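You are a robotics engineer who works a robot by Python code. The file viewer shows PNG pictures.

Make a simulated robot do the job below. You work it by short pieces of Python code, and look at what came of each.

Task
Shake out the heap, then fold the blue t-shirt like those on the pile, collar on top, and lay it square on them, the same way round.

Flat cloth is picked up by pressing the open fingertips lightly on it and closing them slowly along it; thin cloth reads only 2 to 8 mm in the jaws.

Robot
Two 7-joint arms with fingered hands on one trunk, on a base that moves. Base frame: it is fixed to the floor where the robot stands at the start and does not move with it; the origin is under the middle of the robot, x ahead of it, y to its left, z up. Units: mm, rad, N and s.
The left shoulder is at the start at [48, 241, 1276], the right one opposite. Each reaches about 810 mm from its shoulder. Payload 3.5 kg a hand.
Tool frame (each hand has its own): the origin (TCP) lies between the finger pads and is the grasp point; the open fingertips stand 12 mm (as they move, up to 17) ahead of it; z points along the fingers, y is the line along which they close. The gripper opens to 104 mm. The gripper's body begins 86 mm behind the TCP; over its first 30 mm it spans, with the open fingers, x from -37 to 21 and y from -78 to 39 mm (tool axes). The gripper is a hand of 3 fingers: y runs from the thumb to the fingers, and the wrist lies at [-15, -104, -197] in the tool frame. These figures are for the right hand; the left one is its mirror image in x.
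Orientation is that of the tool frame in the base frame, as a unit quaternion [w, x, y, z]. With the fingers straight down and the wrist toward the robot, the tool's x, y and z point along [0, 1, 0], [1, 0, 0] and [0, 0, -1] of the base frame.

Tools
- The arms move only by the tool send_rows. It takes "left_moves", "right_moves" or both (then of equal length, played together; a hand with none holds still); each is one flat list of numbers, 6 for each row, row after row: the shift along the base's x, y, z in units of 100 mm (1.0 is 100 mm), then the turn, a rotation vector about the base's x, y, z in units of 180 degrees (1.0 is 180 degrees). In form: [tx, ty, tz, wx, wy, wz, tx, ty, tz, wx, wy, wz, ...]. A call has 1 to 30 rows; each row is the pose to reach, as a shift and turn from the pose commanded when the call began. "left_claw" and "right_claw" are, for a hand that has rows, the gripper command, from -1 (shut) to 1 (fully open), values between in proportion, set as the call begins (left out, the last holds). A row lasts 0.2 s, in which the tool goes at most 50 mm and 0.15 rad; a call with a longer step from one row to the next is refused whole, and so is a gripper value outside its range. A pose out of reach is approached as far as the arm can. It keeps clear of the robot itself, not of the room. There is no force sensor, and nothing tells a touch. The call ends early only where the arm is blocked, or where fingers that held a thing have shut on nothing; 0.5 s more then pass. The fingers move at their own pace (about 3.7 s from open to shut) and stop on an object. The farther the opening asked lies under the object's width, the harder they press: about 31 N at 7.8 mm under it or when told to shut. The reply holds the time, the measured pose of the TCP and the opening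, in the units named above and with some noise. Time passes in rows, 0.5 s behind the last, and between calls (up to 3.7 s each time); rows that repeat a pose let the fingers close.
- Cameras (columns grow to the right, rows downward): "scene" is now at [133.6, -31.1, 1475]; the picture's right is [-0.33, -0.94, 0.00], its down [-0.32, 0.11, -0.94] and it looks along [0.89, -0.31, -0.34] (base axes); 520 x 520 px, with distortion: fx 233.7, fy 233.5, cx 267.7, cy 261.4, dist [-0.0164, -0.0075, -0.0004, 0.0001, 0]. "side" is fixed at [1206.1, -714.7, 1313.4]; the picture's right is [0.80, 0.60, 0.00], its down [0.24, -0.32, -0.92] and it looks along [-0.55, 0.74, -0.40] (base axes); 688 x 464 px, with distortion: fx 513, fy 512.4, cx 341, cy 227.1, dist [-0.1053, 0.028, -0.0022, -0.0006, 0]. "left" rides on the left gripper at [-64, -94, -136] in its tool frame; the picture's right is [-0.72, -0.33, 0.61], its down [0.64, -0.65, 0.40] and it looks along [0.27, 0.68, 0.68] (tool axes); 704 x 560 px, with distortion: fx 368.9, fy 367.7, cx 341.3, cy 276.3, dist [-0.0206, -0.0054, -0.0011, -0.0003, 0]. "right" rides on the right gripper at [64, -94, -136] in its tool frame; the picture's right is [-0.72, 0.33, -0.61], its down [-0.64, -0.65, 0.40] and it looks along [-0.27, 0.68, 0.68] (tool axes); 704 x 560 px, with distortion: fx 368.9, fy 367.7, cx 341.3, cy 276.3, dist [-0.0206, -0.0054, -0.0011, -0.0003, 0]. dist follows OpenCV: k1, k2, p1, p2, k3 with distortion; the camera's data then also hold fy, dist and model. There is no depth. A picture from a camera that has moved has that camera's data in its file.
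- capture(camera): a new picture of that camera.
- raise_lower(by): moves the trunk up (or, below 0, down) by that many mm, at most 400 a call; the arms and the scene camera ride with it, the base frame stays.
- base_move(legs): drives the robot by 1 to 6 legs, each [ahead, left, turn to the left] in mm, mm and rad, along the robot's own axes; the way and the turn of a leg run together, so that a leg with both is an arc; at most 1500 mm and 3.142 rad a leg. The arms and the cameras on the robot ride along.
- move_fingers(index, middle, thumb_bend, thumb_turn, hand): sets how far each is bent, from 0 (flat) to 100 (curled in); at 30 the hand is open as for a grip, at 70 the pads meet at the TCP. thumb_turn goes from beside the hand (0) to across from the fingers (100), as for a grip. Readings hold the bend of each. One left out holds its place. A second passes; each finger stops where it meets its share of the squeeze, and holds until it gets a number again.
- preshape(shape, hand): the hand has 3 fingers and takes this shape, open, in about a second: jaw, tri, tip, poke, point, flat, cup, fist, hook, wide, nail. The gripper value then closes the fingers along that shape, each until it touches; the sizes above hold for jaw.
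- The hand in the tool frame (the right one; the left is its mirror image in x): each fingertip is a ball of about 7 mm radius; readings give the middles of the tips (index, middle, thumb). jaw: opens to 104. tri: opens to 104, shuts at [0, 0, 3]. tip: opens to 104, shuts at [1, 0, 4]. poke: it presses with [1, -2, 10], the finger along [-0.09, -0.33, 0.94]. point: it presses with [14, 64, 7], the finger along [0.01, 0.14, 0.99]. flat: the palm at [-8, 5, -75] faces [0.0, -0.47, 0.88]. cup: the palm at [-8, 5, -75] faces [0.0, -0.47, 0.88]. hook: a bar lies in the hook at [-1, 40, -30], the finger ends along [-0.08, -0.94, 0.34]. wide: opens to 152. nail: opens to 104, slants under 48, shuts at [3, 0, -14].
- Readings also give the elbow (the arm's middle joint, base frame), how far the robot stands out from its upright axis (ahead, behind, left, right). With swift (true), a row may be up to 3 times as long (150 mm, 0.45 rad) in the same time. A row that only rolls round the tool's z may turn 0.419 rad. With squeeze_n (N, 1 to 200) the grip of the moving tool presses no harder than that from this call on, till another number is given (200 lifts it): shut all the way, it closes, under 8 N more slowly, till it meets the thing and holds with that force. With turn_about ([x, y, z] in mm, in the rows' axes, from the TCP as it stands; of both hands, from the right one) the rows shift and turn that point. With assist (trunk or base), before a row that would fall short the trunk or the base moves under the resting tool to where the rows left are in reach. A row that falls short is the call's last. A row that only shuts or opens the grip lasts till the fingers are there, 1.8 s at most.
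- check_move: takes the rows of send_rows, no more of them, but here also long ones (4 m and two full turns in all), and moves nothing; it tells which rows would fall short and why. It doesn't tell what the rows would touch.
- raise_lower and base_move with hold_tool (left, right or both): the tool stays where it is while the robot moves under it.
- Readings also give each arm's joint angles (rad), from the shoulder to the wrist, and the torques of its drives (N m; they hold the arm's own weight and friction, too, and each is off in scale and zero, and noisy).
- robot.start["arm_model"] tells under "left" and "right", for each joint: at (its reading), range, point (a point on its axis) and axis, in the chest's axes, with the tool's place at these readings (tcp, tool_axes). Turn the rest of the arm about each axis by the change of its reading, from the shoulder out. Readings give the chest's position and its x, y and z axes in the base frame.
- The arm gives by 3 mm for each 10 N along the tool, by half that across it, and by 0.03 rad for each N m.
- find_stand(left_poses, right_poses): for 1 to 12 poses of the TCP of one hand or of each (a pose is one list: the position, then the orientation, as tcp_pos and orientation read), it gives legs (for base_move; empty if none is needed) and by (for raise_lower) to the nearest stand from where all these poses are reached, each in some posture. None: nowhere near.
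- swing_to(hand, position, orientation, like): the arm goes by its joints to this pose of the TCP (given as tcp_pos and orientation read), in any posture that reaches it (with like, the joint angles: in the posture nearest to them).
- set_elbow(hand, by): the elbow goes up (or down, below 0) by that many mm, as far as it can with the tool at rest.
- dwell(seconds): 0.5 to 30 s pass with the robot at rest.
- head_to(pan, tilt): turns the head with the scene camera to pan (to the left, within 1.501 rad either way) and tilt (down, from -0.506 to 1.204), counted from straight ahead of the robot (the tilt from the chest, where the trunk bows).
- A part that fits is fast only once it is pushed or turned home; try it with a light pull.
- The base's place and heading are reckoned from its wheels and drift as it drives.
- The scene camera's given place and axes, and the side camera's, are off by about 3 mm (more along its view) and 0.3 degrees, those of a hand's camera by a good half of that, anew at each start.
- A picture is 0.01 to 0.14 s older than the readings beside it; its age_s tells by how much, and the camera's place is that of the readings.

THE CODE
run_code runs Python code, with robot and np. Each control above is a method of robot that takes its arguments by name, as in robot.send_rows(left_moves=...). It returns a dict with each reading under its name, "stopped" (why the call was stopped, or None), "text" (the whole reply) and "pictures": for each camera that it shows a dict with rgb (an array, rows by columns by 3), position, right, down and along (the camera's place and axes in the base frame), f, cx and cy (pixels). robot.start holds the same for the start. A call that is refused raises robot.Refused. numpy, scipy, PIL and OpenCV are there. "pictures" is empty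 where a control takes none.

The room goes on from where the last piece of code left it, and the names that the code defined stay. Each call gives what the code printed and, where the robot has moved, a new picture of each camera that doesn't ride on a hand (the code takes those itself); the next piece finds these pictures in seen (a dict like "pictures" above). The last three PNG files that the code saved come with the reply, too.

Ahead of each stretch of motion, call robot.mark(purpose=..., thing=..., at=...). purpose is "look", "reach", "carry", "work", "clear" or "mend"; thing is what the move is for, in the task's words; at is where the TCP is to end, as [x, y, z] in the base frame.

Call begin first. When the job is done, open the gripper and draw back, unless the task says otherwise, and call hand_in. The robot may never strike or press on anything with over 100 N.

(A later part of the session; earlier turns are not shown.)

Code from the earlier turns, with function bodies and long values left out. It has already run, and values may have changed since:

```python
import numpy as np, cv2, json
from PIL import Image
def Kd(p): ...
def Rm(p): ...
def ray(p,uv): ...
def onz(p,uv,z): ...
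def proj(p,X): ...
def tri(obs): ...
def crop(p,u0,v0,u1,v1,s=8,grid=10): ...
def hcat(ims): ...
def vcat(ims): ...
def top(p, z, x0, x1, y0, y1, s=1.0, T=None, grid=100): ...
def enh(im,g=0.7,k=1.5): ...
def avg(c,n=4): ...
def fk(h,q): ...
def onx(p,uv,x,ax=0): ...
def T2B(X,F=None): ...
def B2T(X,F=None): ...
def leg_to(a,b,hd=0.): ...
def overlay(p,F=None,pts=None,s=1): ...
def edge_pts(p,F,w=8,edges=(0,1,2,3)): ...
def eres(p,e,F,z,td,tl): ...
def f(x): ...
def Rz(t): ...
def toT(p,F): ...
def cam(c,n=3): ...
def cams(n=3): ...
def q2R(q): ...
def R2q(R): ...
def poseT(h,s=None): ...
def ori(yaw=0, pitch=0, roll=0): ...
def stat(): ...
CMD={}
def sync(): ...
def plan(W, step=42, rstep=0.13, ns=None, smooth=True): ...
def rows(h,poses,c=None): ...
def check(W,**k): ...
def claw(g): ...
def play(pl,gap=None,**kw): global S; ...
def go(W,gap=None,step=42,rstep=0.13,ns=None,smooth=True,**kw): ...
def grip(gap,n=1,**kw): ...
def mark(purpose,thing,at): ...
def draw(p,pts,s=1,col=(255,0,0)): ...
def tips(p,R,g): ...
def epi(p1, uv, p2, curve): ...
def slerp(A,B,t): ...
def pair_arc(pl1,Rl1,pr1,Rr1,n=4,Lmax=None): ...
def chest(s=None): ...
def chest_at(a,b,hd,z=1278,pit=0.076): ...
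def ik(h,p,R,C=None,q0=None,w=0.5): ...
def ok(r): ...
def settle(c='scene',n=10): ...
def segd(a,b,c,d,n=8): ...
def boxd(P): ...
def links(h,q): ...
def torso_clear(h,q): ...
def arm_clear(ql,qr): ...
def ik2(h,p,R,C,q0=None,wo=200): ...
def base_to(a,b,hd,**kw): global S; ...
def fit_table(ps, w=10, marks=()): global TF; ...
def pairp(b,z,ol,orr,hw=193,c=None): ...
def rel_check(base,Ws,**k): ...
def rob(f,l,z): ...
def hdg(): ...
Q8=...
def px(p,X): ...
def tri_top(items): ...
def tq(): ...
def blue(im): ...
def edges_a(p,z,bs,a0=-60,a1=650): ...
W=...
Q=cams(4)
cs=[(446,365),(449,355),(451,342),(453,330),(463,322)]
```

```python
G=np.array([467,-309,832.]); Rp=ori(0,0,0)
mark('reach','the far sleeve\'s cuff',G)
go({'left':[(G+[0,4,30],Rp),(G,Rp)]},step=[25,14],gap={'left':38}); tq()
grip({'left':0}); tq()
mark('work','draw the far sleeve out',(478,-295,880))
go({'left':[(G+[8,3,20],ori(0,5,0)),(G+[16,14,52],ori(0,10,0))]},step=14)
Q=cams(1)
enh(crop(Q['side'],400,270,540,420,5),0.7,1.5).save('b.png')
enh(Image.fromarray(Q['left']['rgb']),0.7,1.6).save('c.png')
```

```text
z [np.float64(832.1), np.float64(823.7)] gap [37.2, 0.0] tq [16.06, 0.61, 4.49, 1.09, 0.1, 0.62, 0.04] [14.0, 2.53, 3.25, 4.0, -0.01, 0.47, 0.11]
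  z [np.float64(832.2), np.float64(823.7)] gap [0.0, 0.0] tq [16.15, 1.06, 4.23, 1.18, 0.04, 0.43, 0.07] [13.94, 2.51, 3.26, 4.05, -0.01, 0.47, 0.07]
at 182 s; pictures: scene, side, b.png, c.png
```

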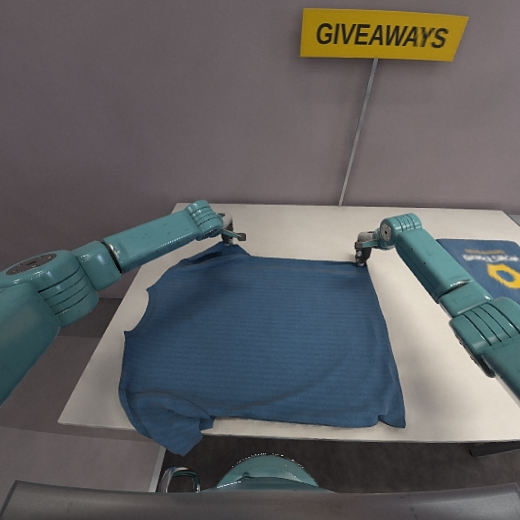

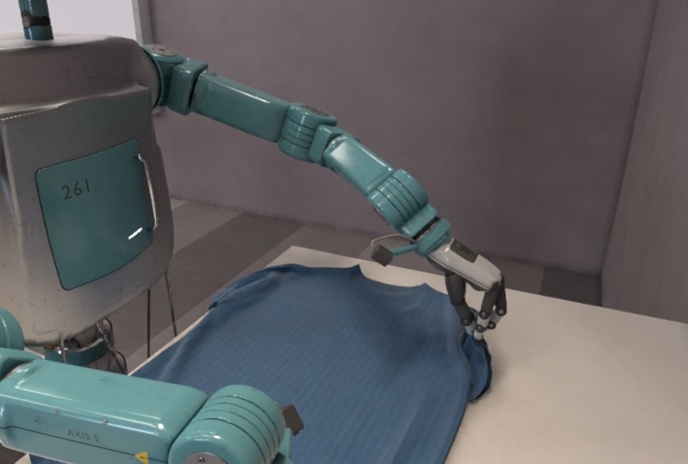

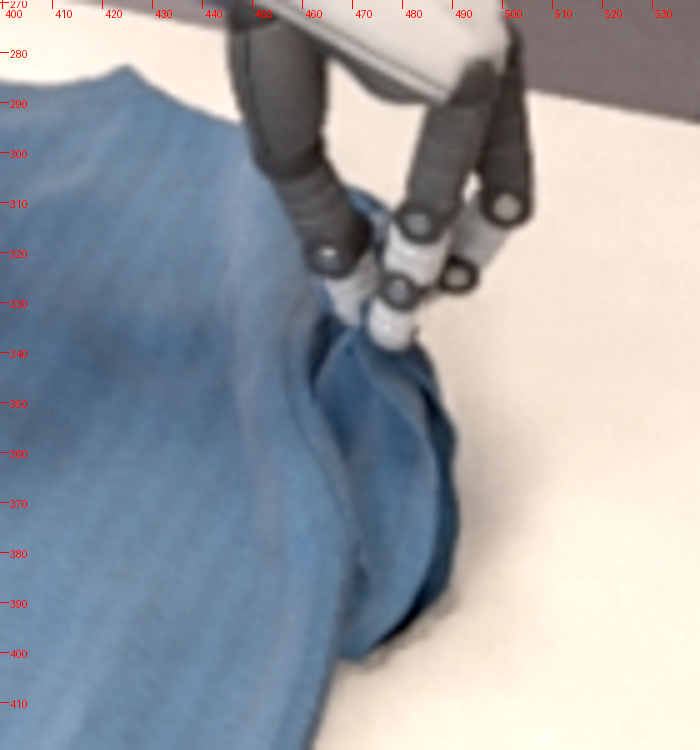

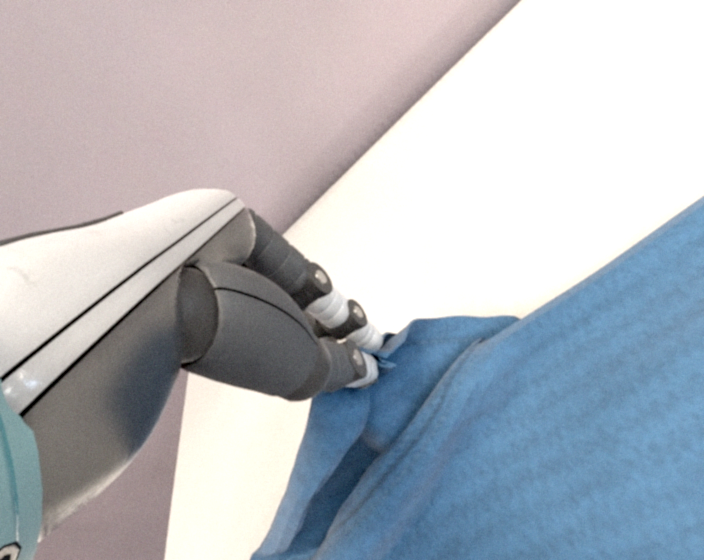

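```python
mark('work','fold the far side in',(200,-255,822))
W={'left':[((490,-258,945),ori(0,20,0)),((425,-252,1005),ori(0,25,0))],
   'right':[((469,-720,826),ori(0,0,0)),((410,-722,878),ori(0,14,0))]}
if ok(check(W,step=22)):
    go(W,step=22); Q=cams(1)
    enh(crop(Q['side'],320,200,540,460,4),0.7,1.5).save('b.png')
    enh(crop(Q['scene'],100,190,430,460,3),0.7,1.5).save('a.png')
```

```text
9 rows: every row is in reach
left fingertips at the last pose, as now bent (base frame): [[908.0, -60.0, 1003.0], [904.0, -42.0, 1003.0], [896.0, -53.0, 998.0]]
right fingertips at the last pose, as now bent (base frame): [[996.0, -508.0, 874.0], [999.0, -526.0, 874.0], [986.0, -519.0, 872.0]]
at 185 s; pictures: scene, side, b.png, a.png
```

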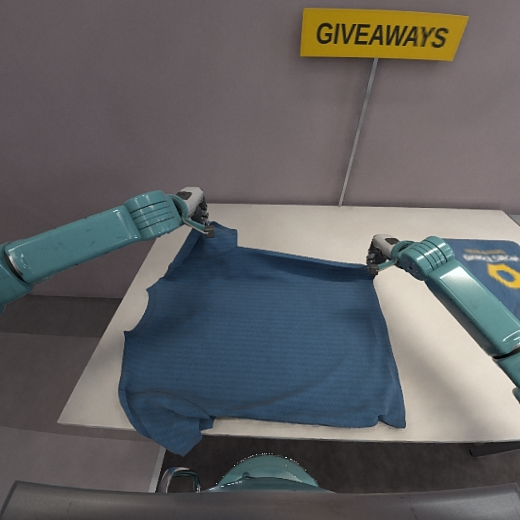

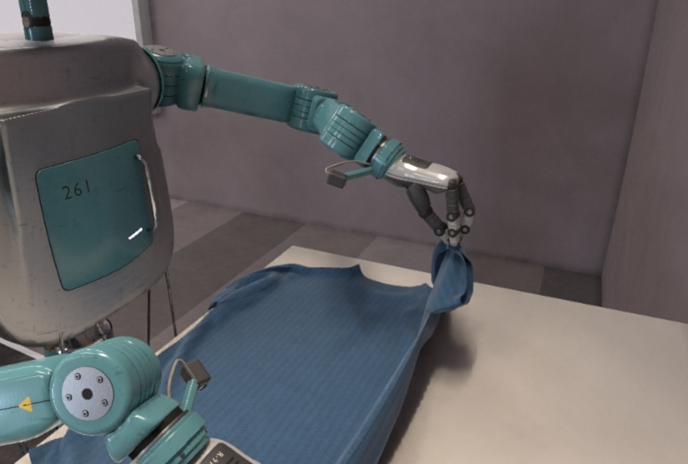

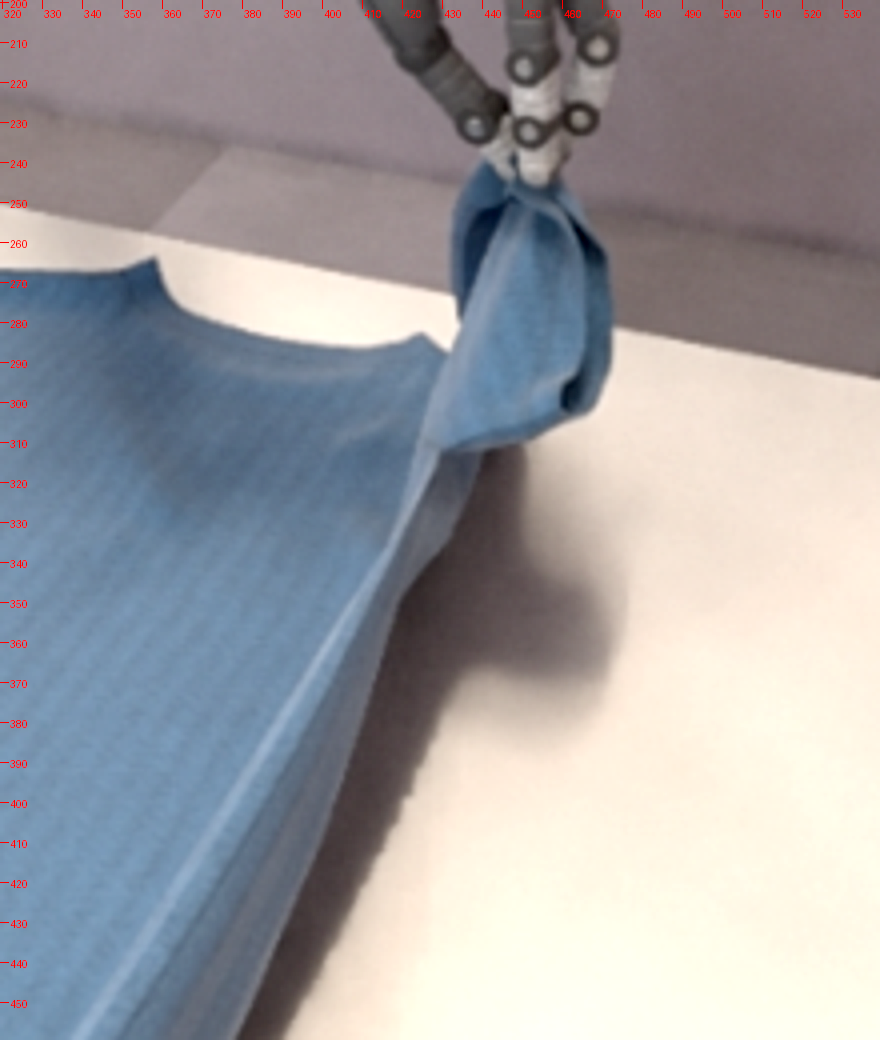

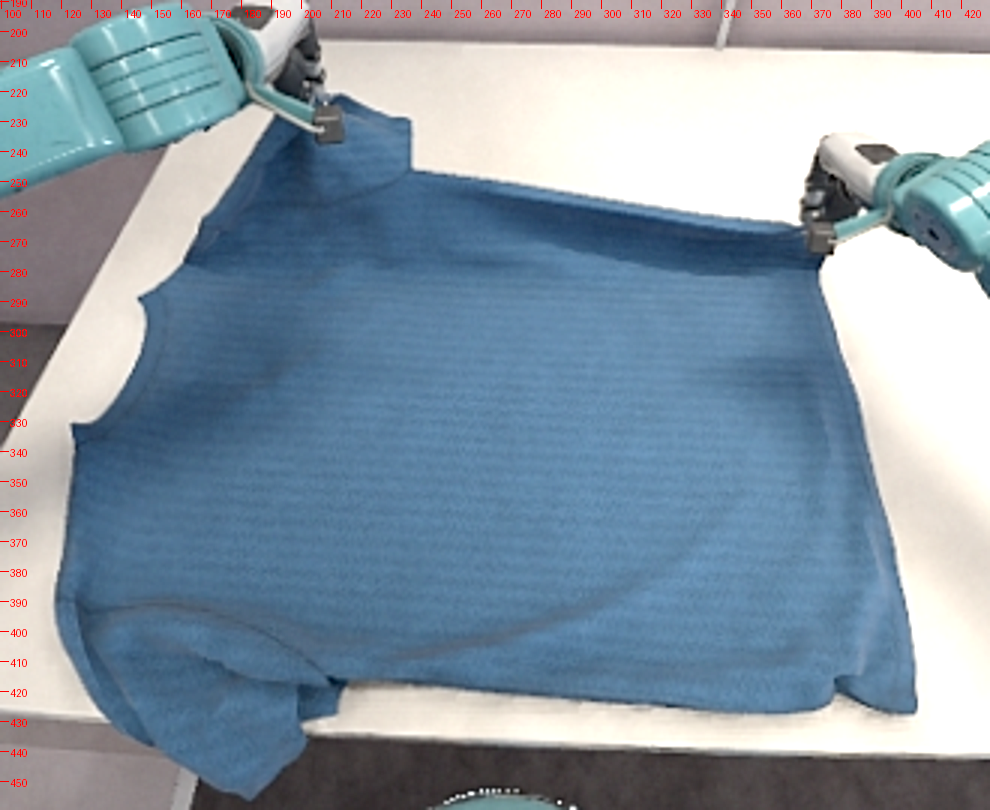

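```python
Pp=tri([(Q['scene'],(235.5,246)),(Q['side'],(428,311))]); print('armpit',Pp,np.linalg.norm(Pp[0]-CMD['left'][0]))
print('U',tri([(Q['scene'],(235.5,229)),(Q['side'],(462,303))]))
W={'left':[((345,-250,975),ori(0,32,0)),((280,-250,905),ori(0,38,0)),((238,-250,845),ori(0,40,0))],
   'right':[((380,-724,876),ori(0,25,0)),((355,-725,855),ori(0,38,0)),((340,-726,830),ori(0,46,0))]}
if ok(check(W,step=24)):
    go(W,step=24); Q=cams(2)
    print(edges_a(Q['side'],808,[-100,-130,-200,-250,-300,-380,-450,-500]),edges_a(Q['scene'],812,[-550,-620,-690]))
    enh(top(Q['scene'],812,-100,550,-850,0,1.2,grid=50),0.7,1.4).save('a.png')
    enh(top(Q['side'],808,50,550,-600,0,1.6,grid=50),0.7,1.4).save('b.png')
```

```text
armpit (array([ 418.8, -332.3,  919. ]), [0.14228042251459466, 0.14228042251445125]) 117.83520424435333
U (array([ 464.8, -328.9,  942.5]), [0.8976999588089952, 0.8976999588089191])
12 rows: every row is in reach
left fingertips at the last pose, as now bent (base frame): [[726.0, -101.0, 844.0], [722.0, -83.0, 844.0], [716.0, -93.0, 837.0]]
right fingertips at the last pose, as now bent (base frame): [[930.0, -528.0, 829.0], [933.0, -545.0, 826.0], [923.0, -538.0, 819.0]]
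[(-100, np.float64(-59.5), np.float64(379.5)), (-130, np.float64(-5.0), np.float64(389.0)), (-200, np.float64(-1.0), np.float64(394.0)), (-250, np.float64(-1.0), np.float64(393.5)), (-300, np.float64(3.5), np.float64(393.0)), (-380, np.float64(28.5), np.float64(398.5)), (-450, np.float64(26.5), np.float64(399.0)), (-500, np.float64(24.0), np.float64(400.0))] [(-550, np.float64(21.0), np.float64(401.0)), (-620, np.float64(19.5), np.float64(401.5)), (-690, np.float64(22.0), np.float64(400.5))]
at 191 s; pictures: scene, side, a.png, b.png
```

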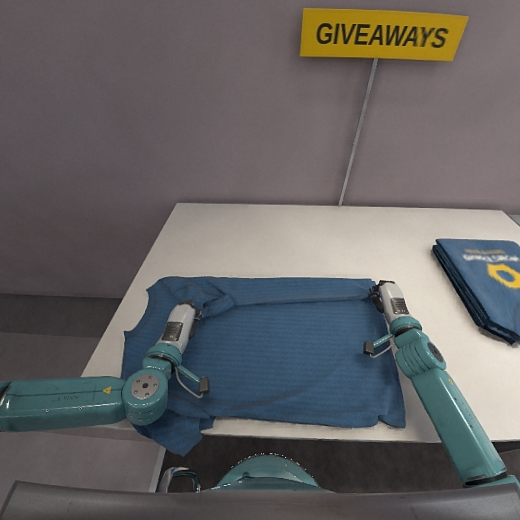

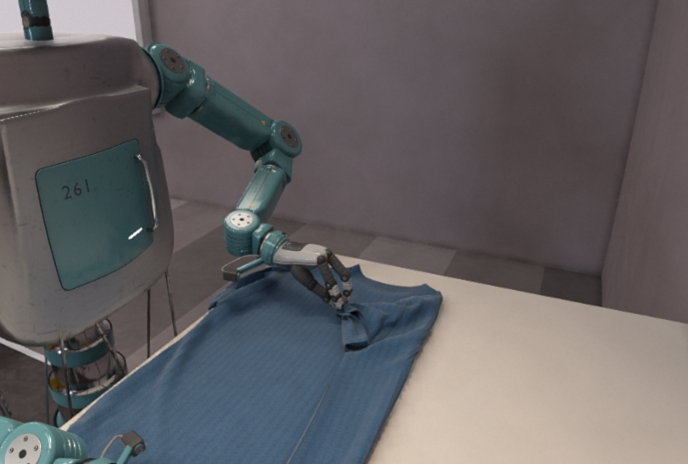

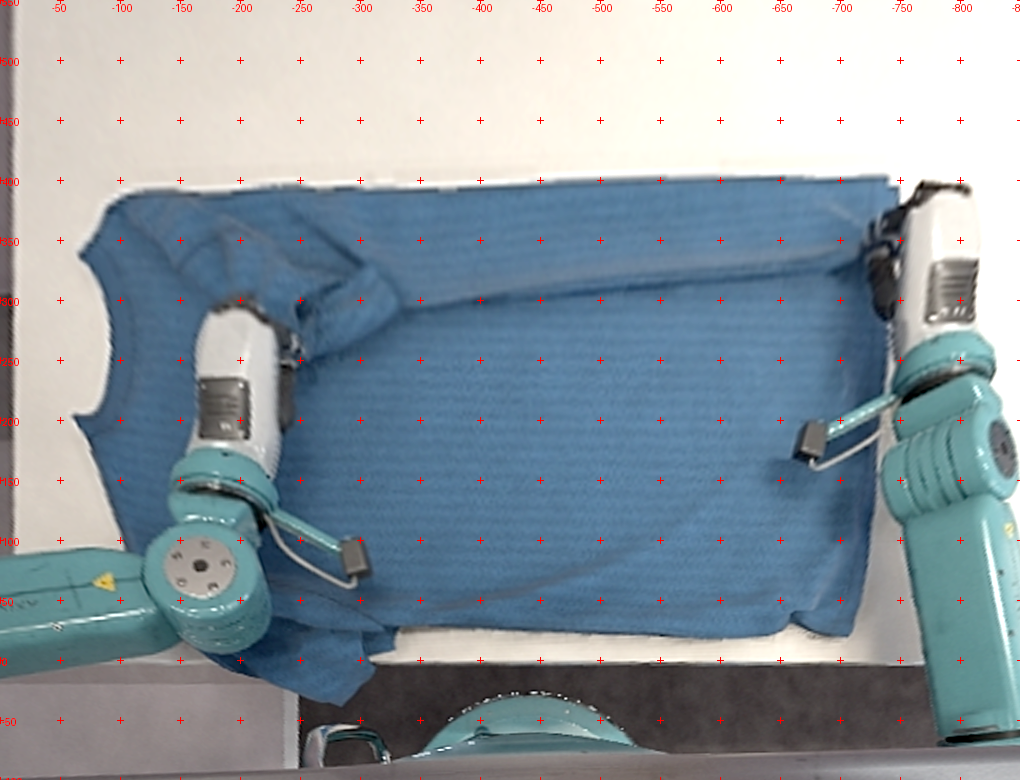

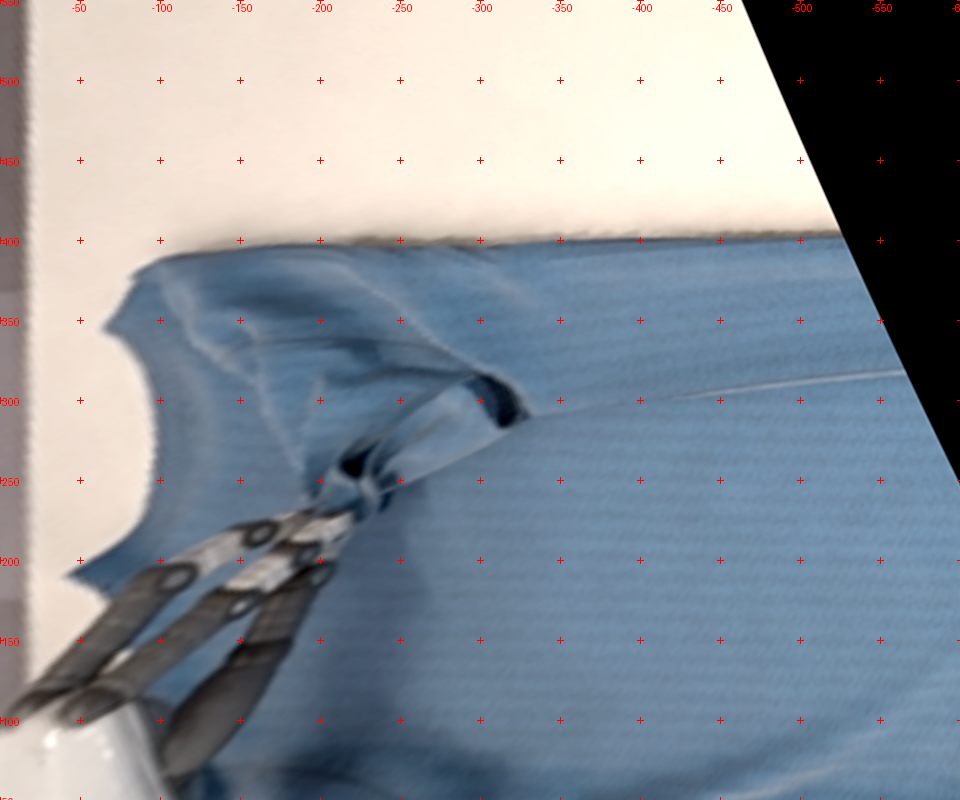

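```python
W={'left':[((203,-274,826),ori(0,40,0))],'right':[((324,-726,823),ori(0,48,0))]}
if ok(check(W,step=14)):
    go(W,step=14); Q=cams(2)
    print(edges_a(Q['side'],808,[-100,-130,-200,-250,-300,-380,-450,-500]),edges_a(Q['scene'],812,[-550,-620,-690]))
    enh(top(Q['side'],808,50,550,-600,0,1.6,grid=50),0.7,1.4).save('b.png')
    enh(top(Q['scene'],812,-100,550,-850,0,1.2,grid=50),0.7,1.4).save('a.png')
```

```text
4 rows: every row is in reach
left fingertips at the last pose, as now bent (base frame): [[698.0, -133.0, 825.0], [694.0, -114.0, 826.0], [687.0, -125.0, 818.0]]
right fingertips at the last pose, as now bent (base frame): [[915.0, -531.0, 821.0], [918.0, -549.0, 820.0], [908.0, -541.0, 812.0]]
[(-100, np.float64(115.5), np.float64(380.0)), (-130, np.float64(148.5), np.float64(384.5)), (-200, np.float64(-27.0), np.float64(389.5)), (-250, np.float64(-2.0), np.float64(391.5)), (-300, np.float64(3.5), np.float64(391.5)), (-380, np.float64(28.0), np.float64(397.0)), (-450, np.float64(26.5), np.float64(397.5)), (-500, np.float64(24.0), np.float64(397.0))] [(-550, np.float64(20.5), np.float64(395.5)), (-620, np.float64(19.5), np.float64(393.5)), (-690, np.float64(22.0), np.float64(392.0))]
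at 193 s; pictures: scene, side, b.png, a.png
```

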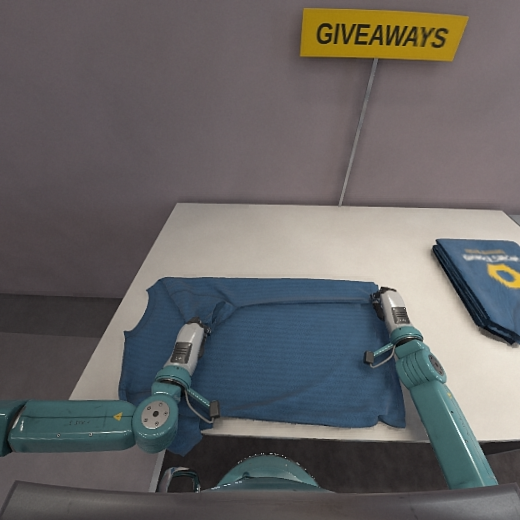

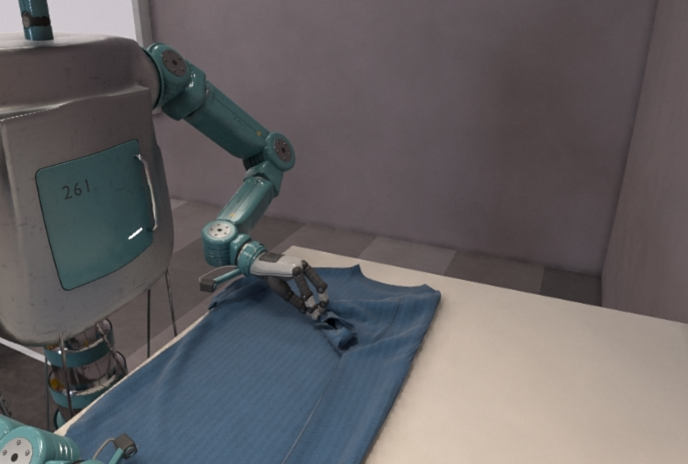

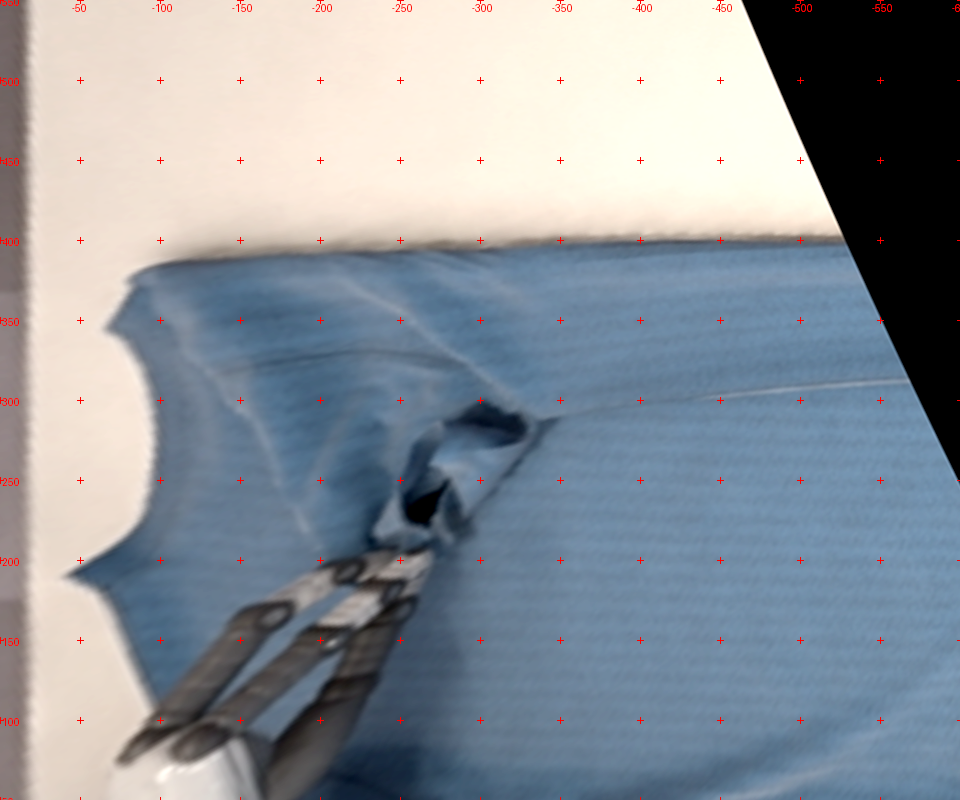

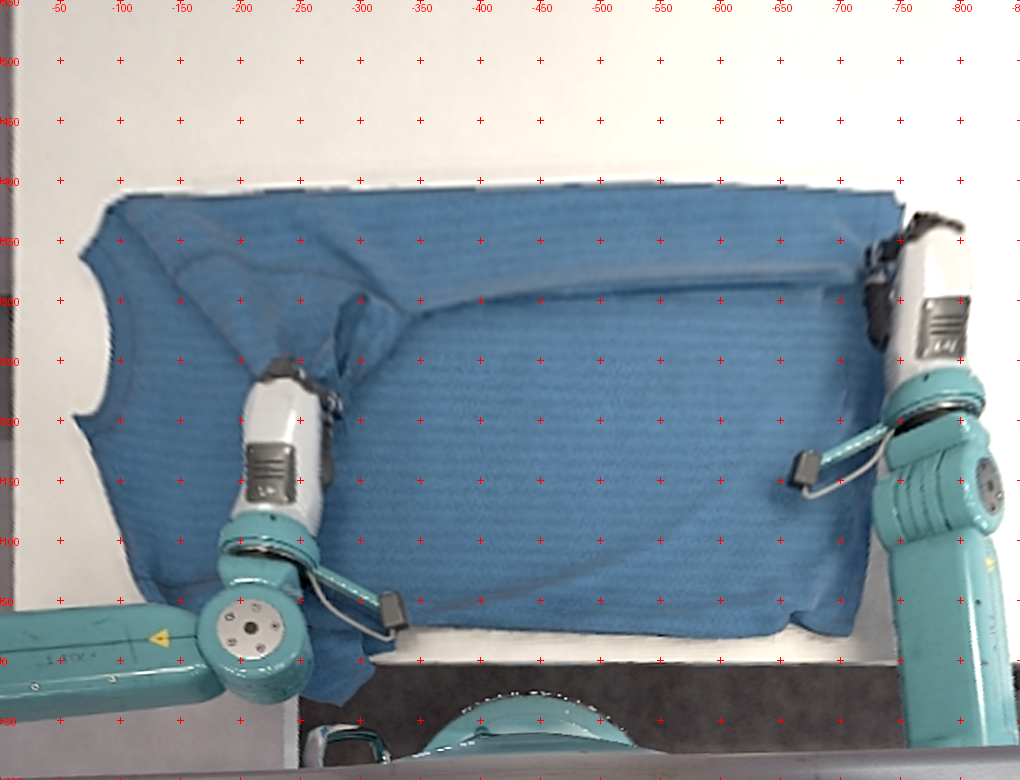

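```python
mark('clear','the t-shirt\'s far side',CMD['right'][0]+[-40,0,40])
play({h:[(CMD[h][0]+[0,0,z],CMD[h][1]) for z in(2,4,6,6)] for h in CMD},gap={'left':18,'right':18})
pl,Rl=CMD['left'];pr,Rr=CMD['right']
W={'left':[(pl+[-22,0,16],Rl),((150,-190,915),ori(-15,12,0))],'right':[(pr+[-24,0,14],Rr),((175,-680,915),ori(0,5,0))]}
if ok(check(W,step=[15,35])):
    go(W,step=[15,35],gap={'left':40,'right':40})
    mark('reach','the t-shirt\'s near side',(25,-705,815))
    base_to(-340,-500,0)
    Q=cams(1); fit_table([Q['scene']['raw']]); stat(); Q=cams(3); Q11=Q
    enh(top(Q['scene'],808,-100,550,-850,0,1.3,grid=50),0.7,1.4).save('a.png')
    enh(Image.fromarray(Q['left']['rgb']).resize((1408,1120),Image.BICUBIC),0.7,1.5).save('b.png')
    enh(Image.fromarray(Q['right']['rgb']),0.7,1.5).save('c.png')
```

```text
8 rows: left hand would fall short: row 6, 7, 8 (row 6: joint 4 at its end (1 is at the shoulder); short by 11.0 mm and 0.052 rad; the last pose is in reach with the trunk moved by 50.0 mm; with assist the robot looks for a place from which the rows are in reach)
right hand would fall short: row 8 (row 8: joint 4 at its end (1 is at the shoulder); short by 23.0 mm and 0.087 rad; the last pose is in reach with the trunk moved by 50.0 mm; with assist the robot looks for a place from which the rows are in reach)
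left fingertips at the last pose, as now bent (base frame): [[637.0, -64.0, 916.0], [637.0, -47.0, 915.0], [604.0, -57.0, 909.0]]
right fingertips at the last pose, as now bent (base frame): [[772.0, -519.0, 912.0], [776.0, -535.0, 912.0], [741.0, -532.0, 911.0]]
at 195 s; pictures: scene, side
```

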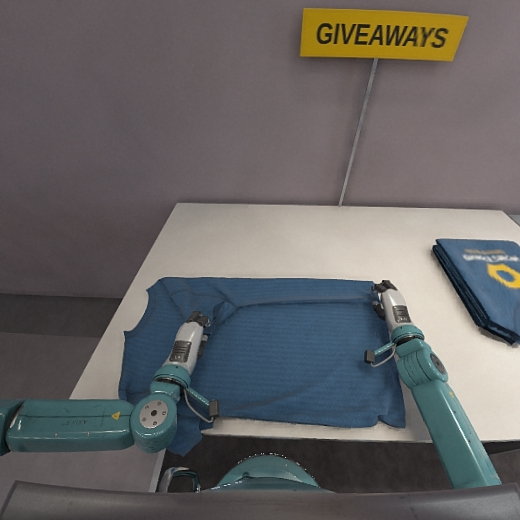

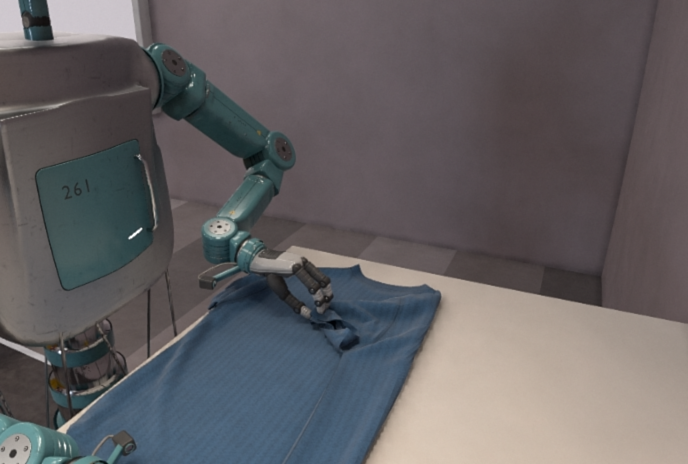

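```python
W={'left':[(pl+[-22,0,16],Rl),((180,-190,895),ori(-10,4,0))],'right':[(pr+[-24,0,14],Rr),((205,-660,890),ori(0,2,0))]}
if ok(check(W,step=[15,35])):
    go(W,step=[15,35],gap={'left':40,'right':40})
    mark('reach','the t-shirt\'s near side',(25,-705,815))
    base_to(-380,-490,0)
    Q=cams(1); fit_table([Q['scene']['raw']]); stat(); Q=cams(3); Q11=Q
    enh(top(Q['scene'],808,-100,550,-850,0,1.3,grid=50),0.7,1.4).save('a.png')
    enh(Image.fromarray(Q['left']['rgb']).resize((1408,1120),Image.BICUBIC),0.7,1.5).save('b.png')
    enh(Image.fromarray(Q['right']['rgb']),0.7,1.5).save('c.png')
```

```text
9 rows: every row is in reach
left fingertips at the last pose, as now bent (base frame): [[666.0, -56.0, 893.0], [665.0, -39.0, 892.0], [633.0, -51.0, 891.0]]
right fingertips at the last pose, as now bent (base frame): [[797.0, -493.0, 887.0], [800.0, -509.0, 887.0], [766.0, -506.0, 886.0]]
leg [-161.845, -38.302, -0.039]
table [433.1  94.4 232.7] n [[53, 66, 29, 25]] med 0.06 base shift [-2.7 -0.6] dth 0.01
t 198.7 stopped None base [-377.8 -488. ] 0.2 chest [-332.2 -485.6 1207.6] pitch 0.123 -0.126
left [  30.1 -246.   895. ] z [0.07, -0.01, -1.0] y [0.97, -0.21, 0.07] gap 40.7 q [1.09, 1.27, -1.43, 2.41, 0.46, -1.05, 1.18] tq [7.17, 5.52, 5.35, 1.6, -0.16, 0.35, 0.09] elb [-213.    33.7 1142. ]
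right [  35.9 -716.3  889.7] z [0.03, -0.0, -1.0] y [1.0, -0.04, 0.03] gap 40.5 q [0.26, 0.68, -0.41, 2.39, 0.27, -1.6, 0.77] tq [5.66, 4.21, 3.67, 3.68, -0.26, 0.4, 0.09] elb [-256.3 -907.7  970. ]
at 199 s; pictures: scene, side, a.png, b.png, c.png
```

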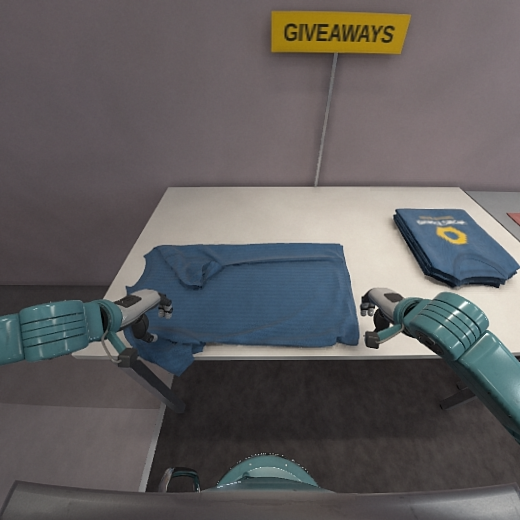

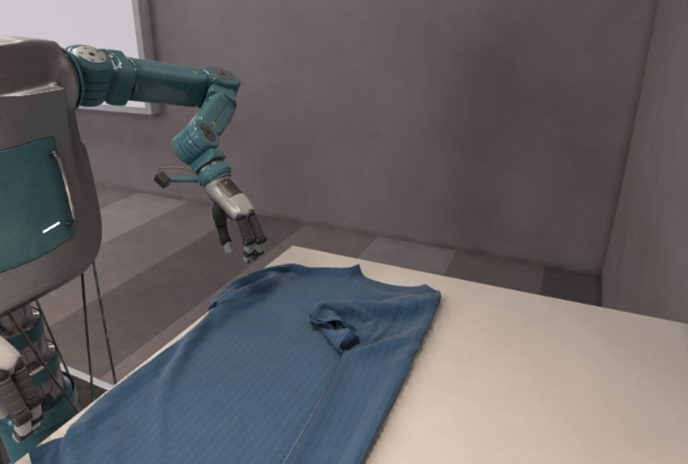

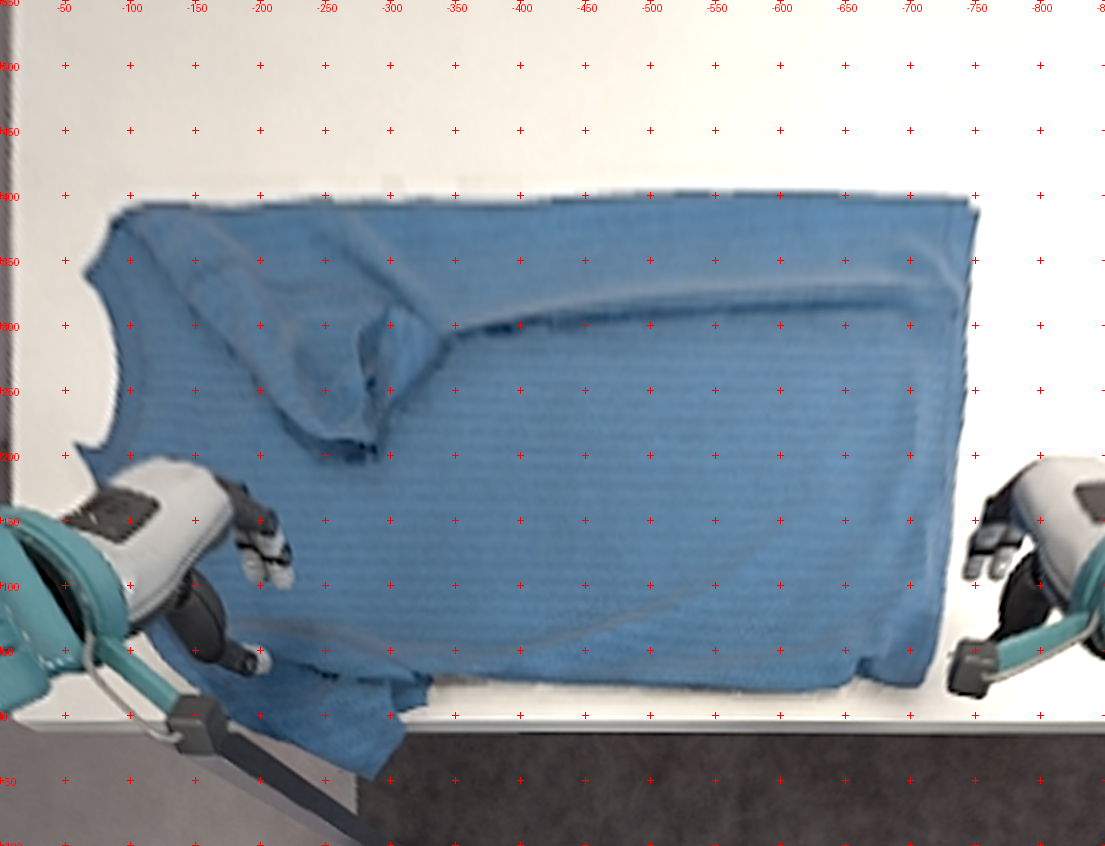

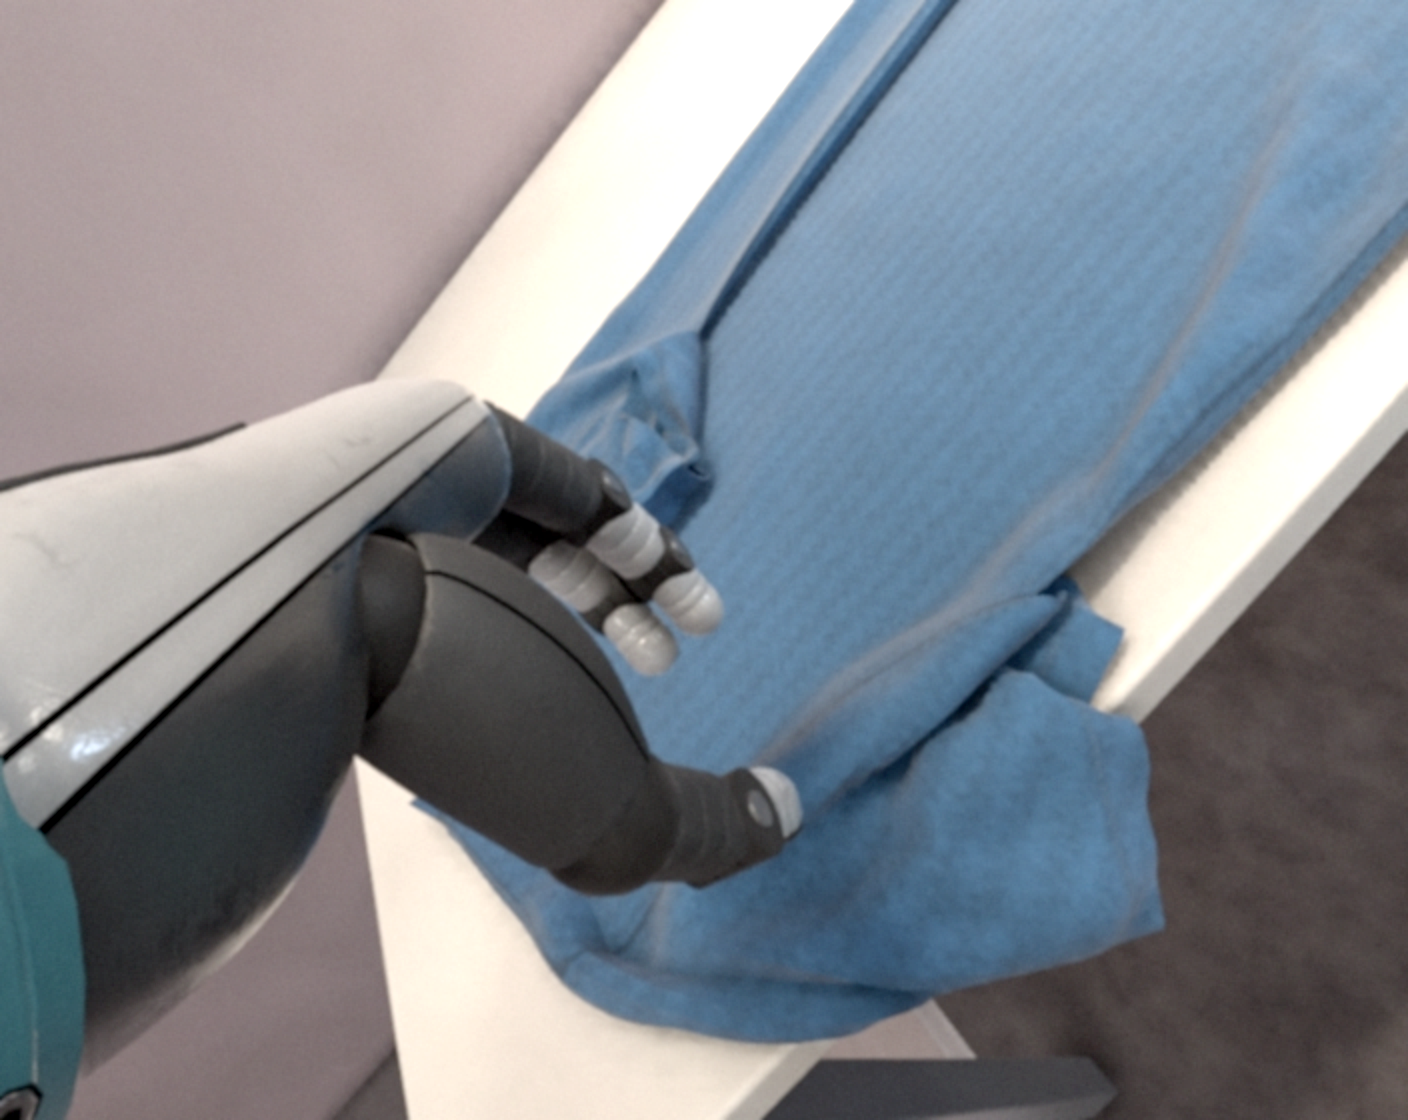

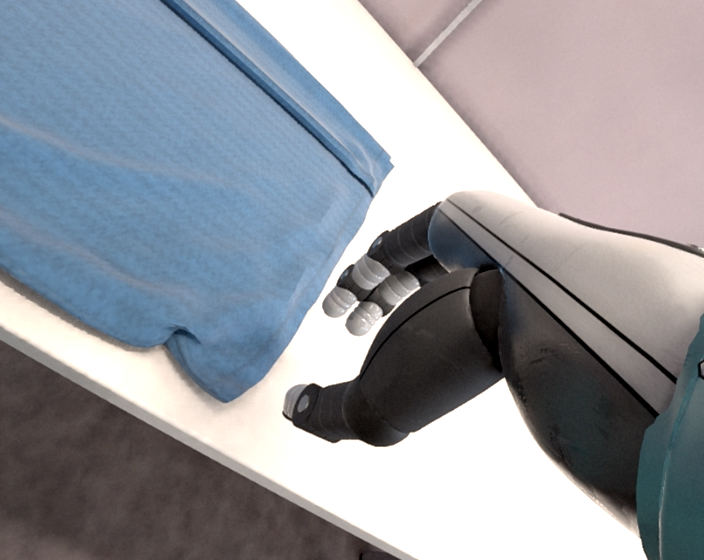

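```python
print('T',tri([(Q['scene'],px(Q['scene'],(-49,-288,808))),(Q8['scene'],px(Q8['scene'],(-36,-286,803))),(Q['left'],(582,463))]))
print('T',tri([(Q['scene'],px(Q['scene'],(-49,-288,808))),(Q['left'],(582,463))]))
print('M',tri([(Q['scene'],px(Q['scene'],(-12,-312,808))),(Q['left'],(571,362))]))
print('U',tri([(Q['scene'],px(Q['scene'],(8,-328,808))),(Q['left'],(562,314))]))
print('P',tri([(Q['scene'],px(Q['scene'],(32,-330,808))),(Q['left'],(535,290))]))
print('hem',tri([(Q['scene'],px(Q['scene'],(22,-709,808))),(Q['right'],(226,402))]))
print('notch',tri([(Q['scene'],px(Q['scene'],(42,-665,808))),(Q['right'],(180,329))]))
hcat([enh(top(Q['left'],805,-80,120,-360,-100,3,grid=20),0.7,1.5),enh(top(Q['right'],805,-80,120,-780,-600,3,grid=20),0.7,1.5)]).save('a.png')
```

```text
T (array([ -34. , -271.6,  758.1]), [1.641814088205567, 1.9639070062767416, 1.7049017388856833])
T (array([ -35.7, -271.8,  763.6]), [1.0763491086657035, 1.076349108665702])
M (array([  -9. , -309.6,  800.4]), [0.03851919210412491, 0.03851919210408332])
U (array([   8.7, -327.7,  807.1]), [0.3058846378945013, 0.3058846378945415])
P (array([  30. , -330.8,  810.1]), [0.96820842126755, 0.9682084212676403])
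hem (array([  17.2, -705.1,  817.9]), [0.2914684608065747, 0.29146846080662053])
notch (array([  37.5, -661.8,  818. ]), [0.3206321401947413, 0.3206321401948211])
at 199 s; pictures: a.png
```

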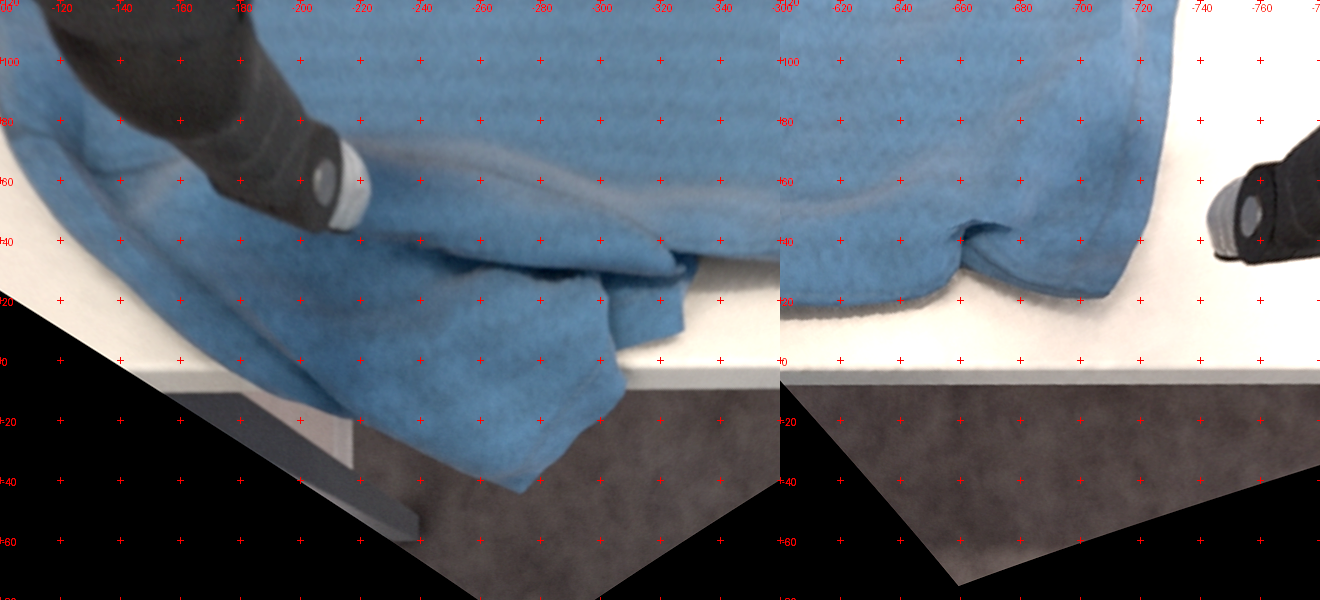

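```python
RL=ori(-50,68,0); GL=np.array([-27,-266,771.]); GR=np.array([27,-693,811.5]); Ro=ori(0,0,0)
zl=RL[:,2]
W={'left':[((-25,-205,865),ori(-35,30,0)),(GL-zl*65+[-10,0,5],RL),(GL-zl*30,RL)],
   'right':[((30,-705,875),Ro),(GR+[0,0,45],Ro),(GR+[0,0,30],Ro)]}
if ok(check({'left':W['left']+[(GL,RL)],'right':W['right']+[(GR,Ro)]})):
    mark('reach','the near sleeve and hem corner',GL)
    go(W,step=[35,30,18],gap={'left':44,'right':32}); stat(); Q=cams(1)
    hcat([enh(draw(Q['left'],tips(GL,RL,44)+[(-35,-272,761)]),0.7,1.5),enh(draw(Q['right'],tips(GR,Ro,32)),0.7,1.5)]).save('a.png')
    enh(crop(Q['scene'],100,300,240,420,6),0.7,1.5).save('b.png')
```

```text
14 rows: every row is in reach
left fingertips at the last pose, as now bent (base frame): [[475.0, -183.0, 795.0], [485.0, -170.0, 795.0], [462.0, -166.0, 744.0]]
right fingertips at the last pose, as now bent (base frame): [[644.0, -562.0, 808.0], [649.0, -578.0, 808.0], [592.0, -580.0, 809.0]]
t 202.1 stopped None base [-378.2 -488.1] 0.2 chest [-333.1 -485.6 1207.3] pitch 0.123 -0.126
left [ -46.1 -245.   782.8] z [0.6, -0.71, -0.37] y [0.24, -0.29, 0.93] gap 44.0 q [0.8, 0.91, -2.21, 1.29, -2.07, -1.61, 3.0] tq [5.84, 7.62, 2.23, 0.8, 0.21, -0.72, 0.06] elb [-198.3  -21.2 1035. ]
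right [  25.9 -692.6  842.1] z [0.0, 0.0, -1.0] y [1.0, -0.0, 0.0] gap 31.7 q [0.2, 0.64, -0.51, 2.31, 0.17, -1.49, 0.76] tq [4.71, 3.84, 3.34, 4.09, -0.3, 0.45, 0.08] elb [-270.5 -894.1  956. ]
at 202 s; pictures: scene, side, a.png, b.png
```

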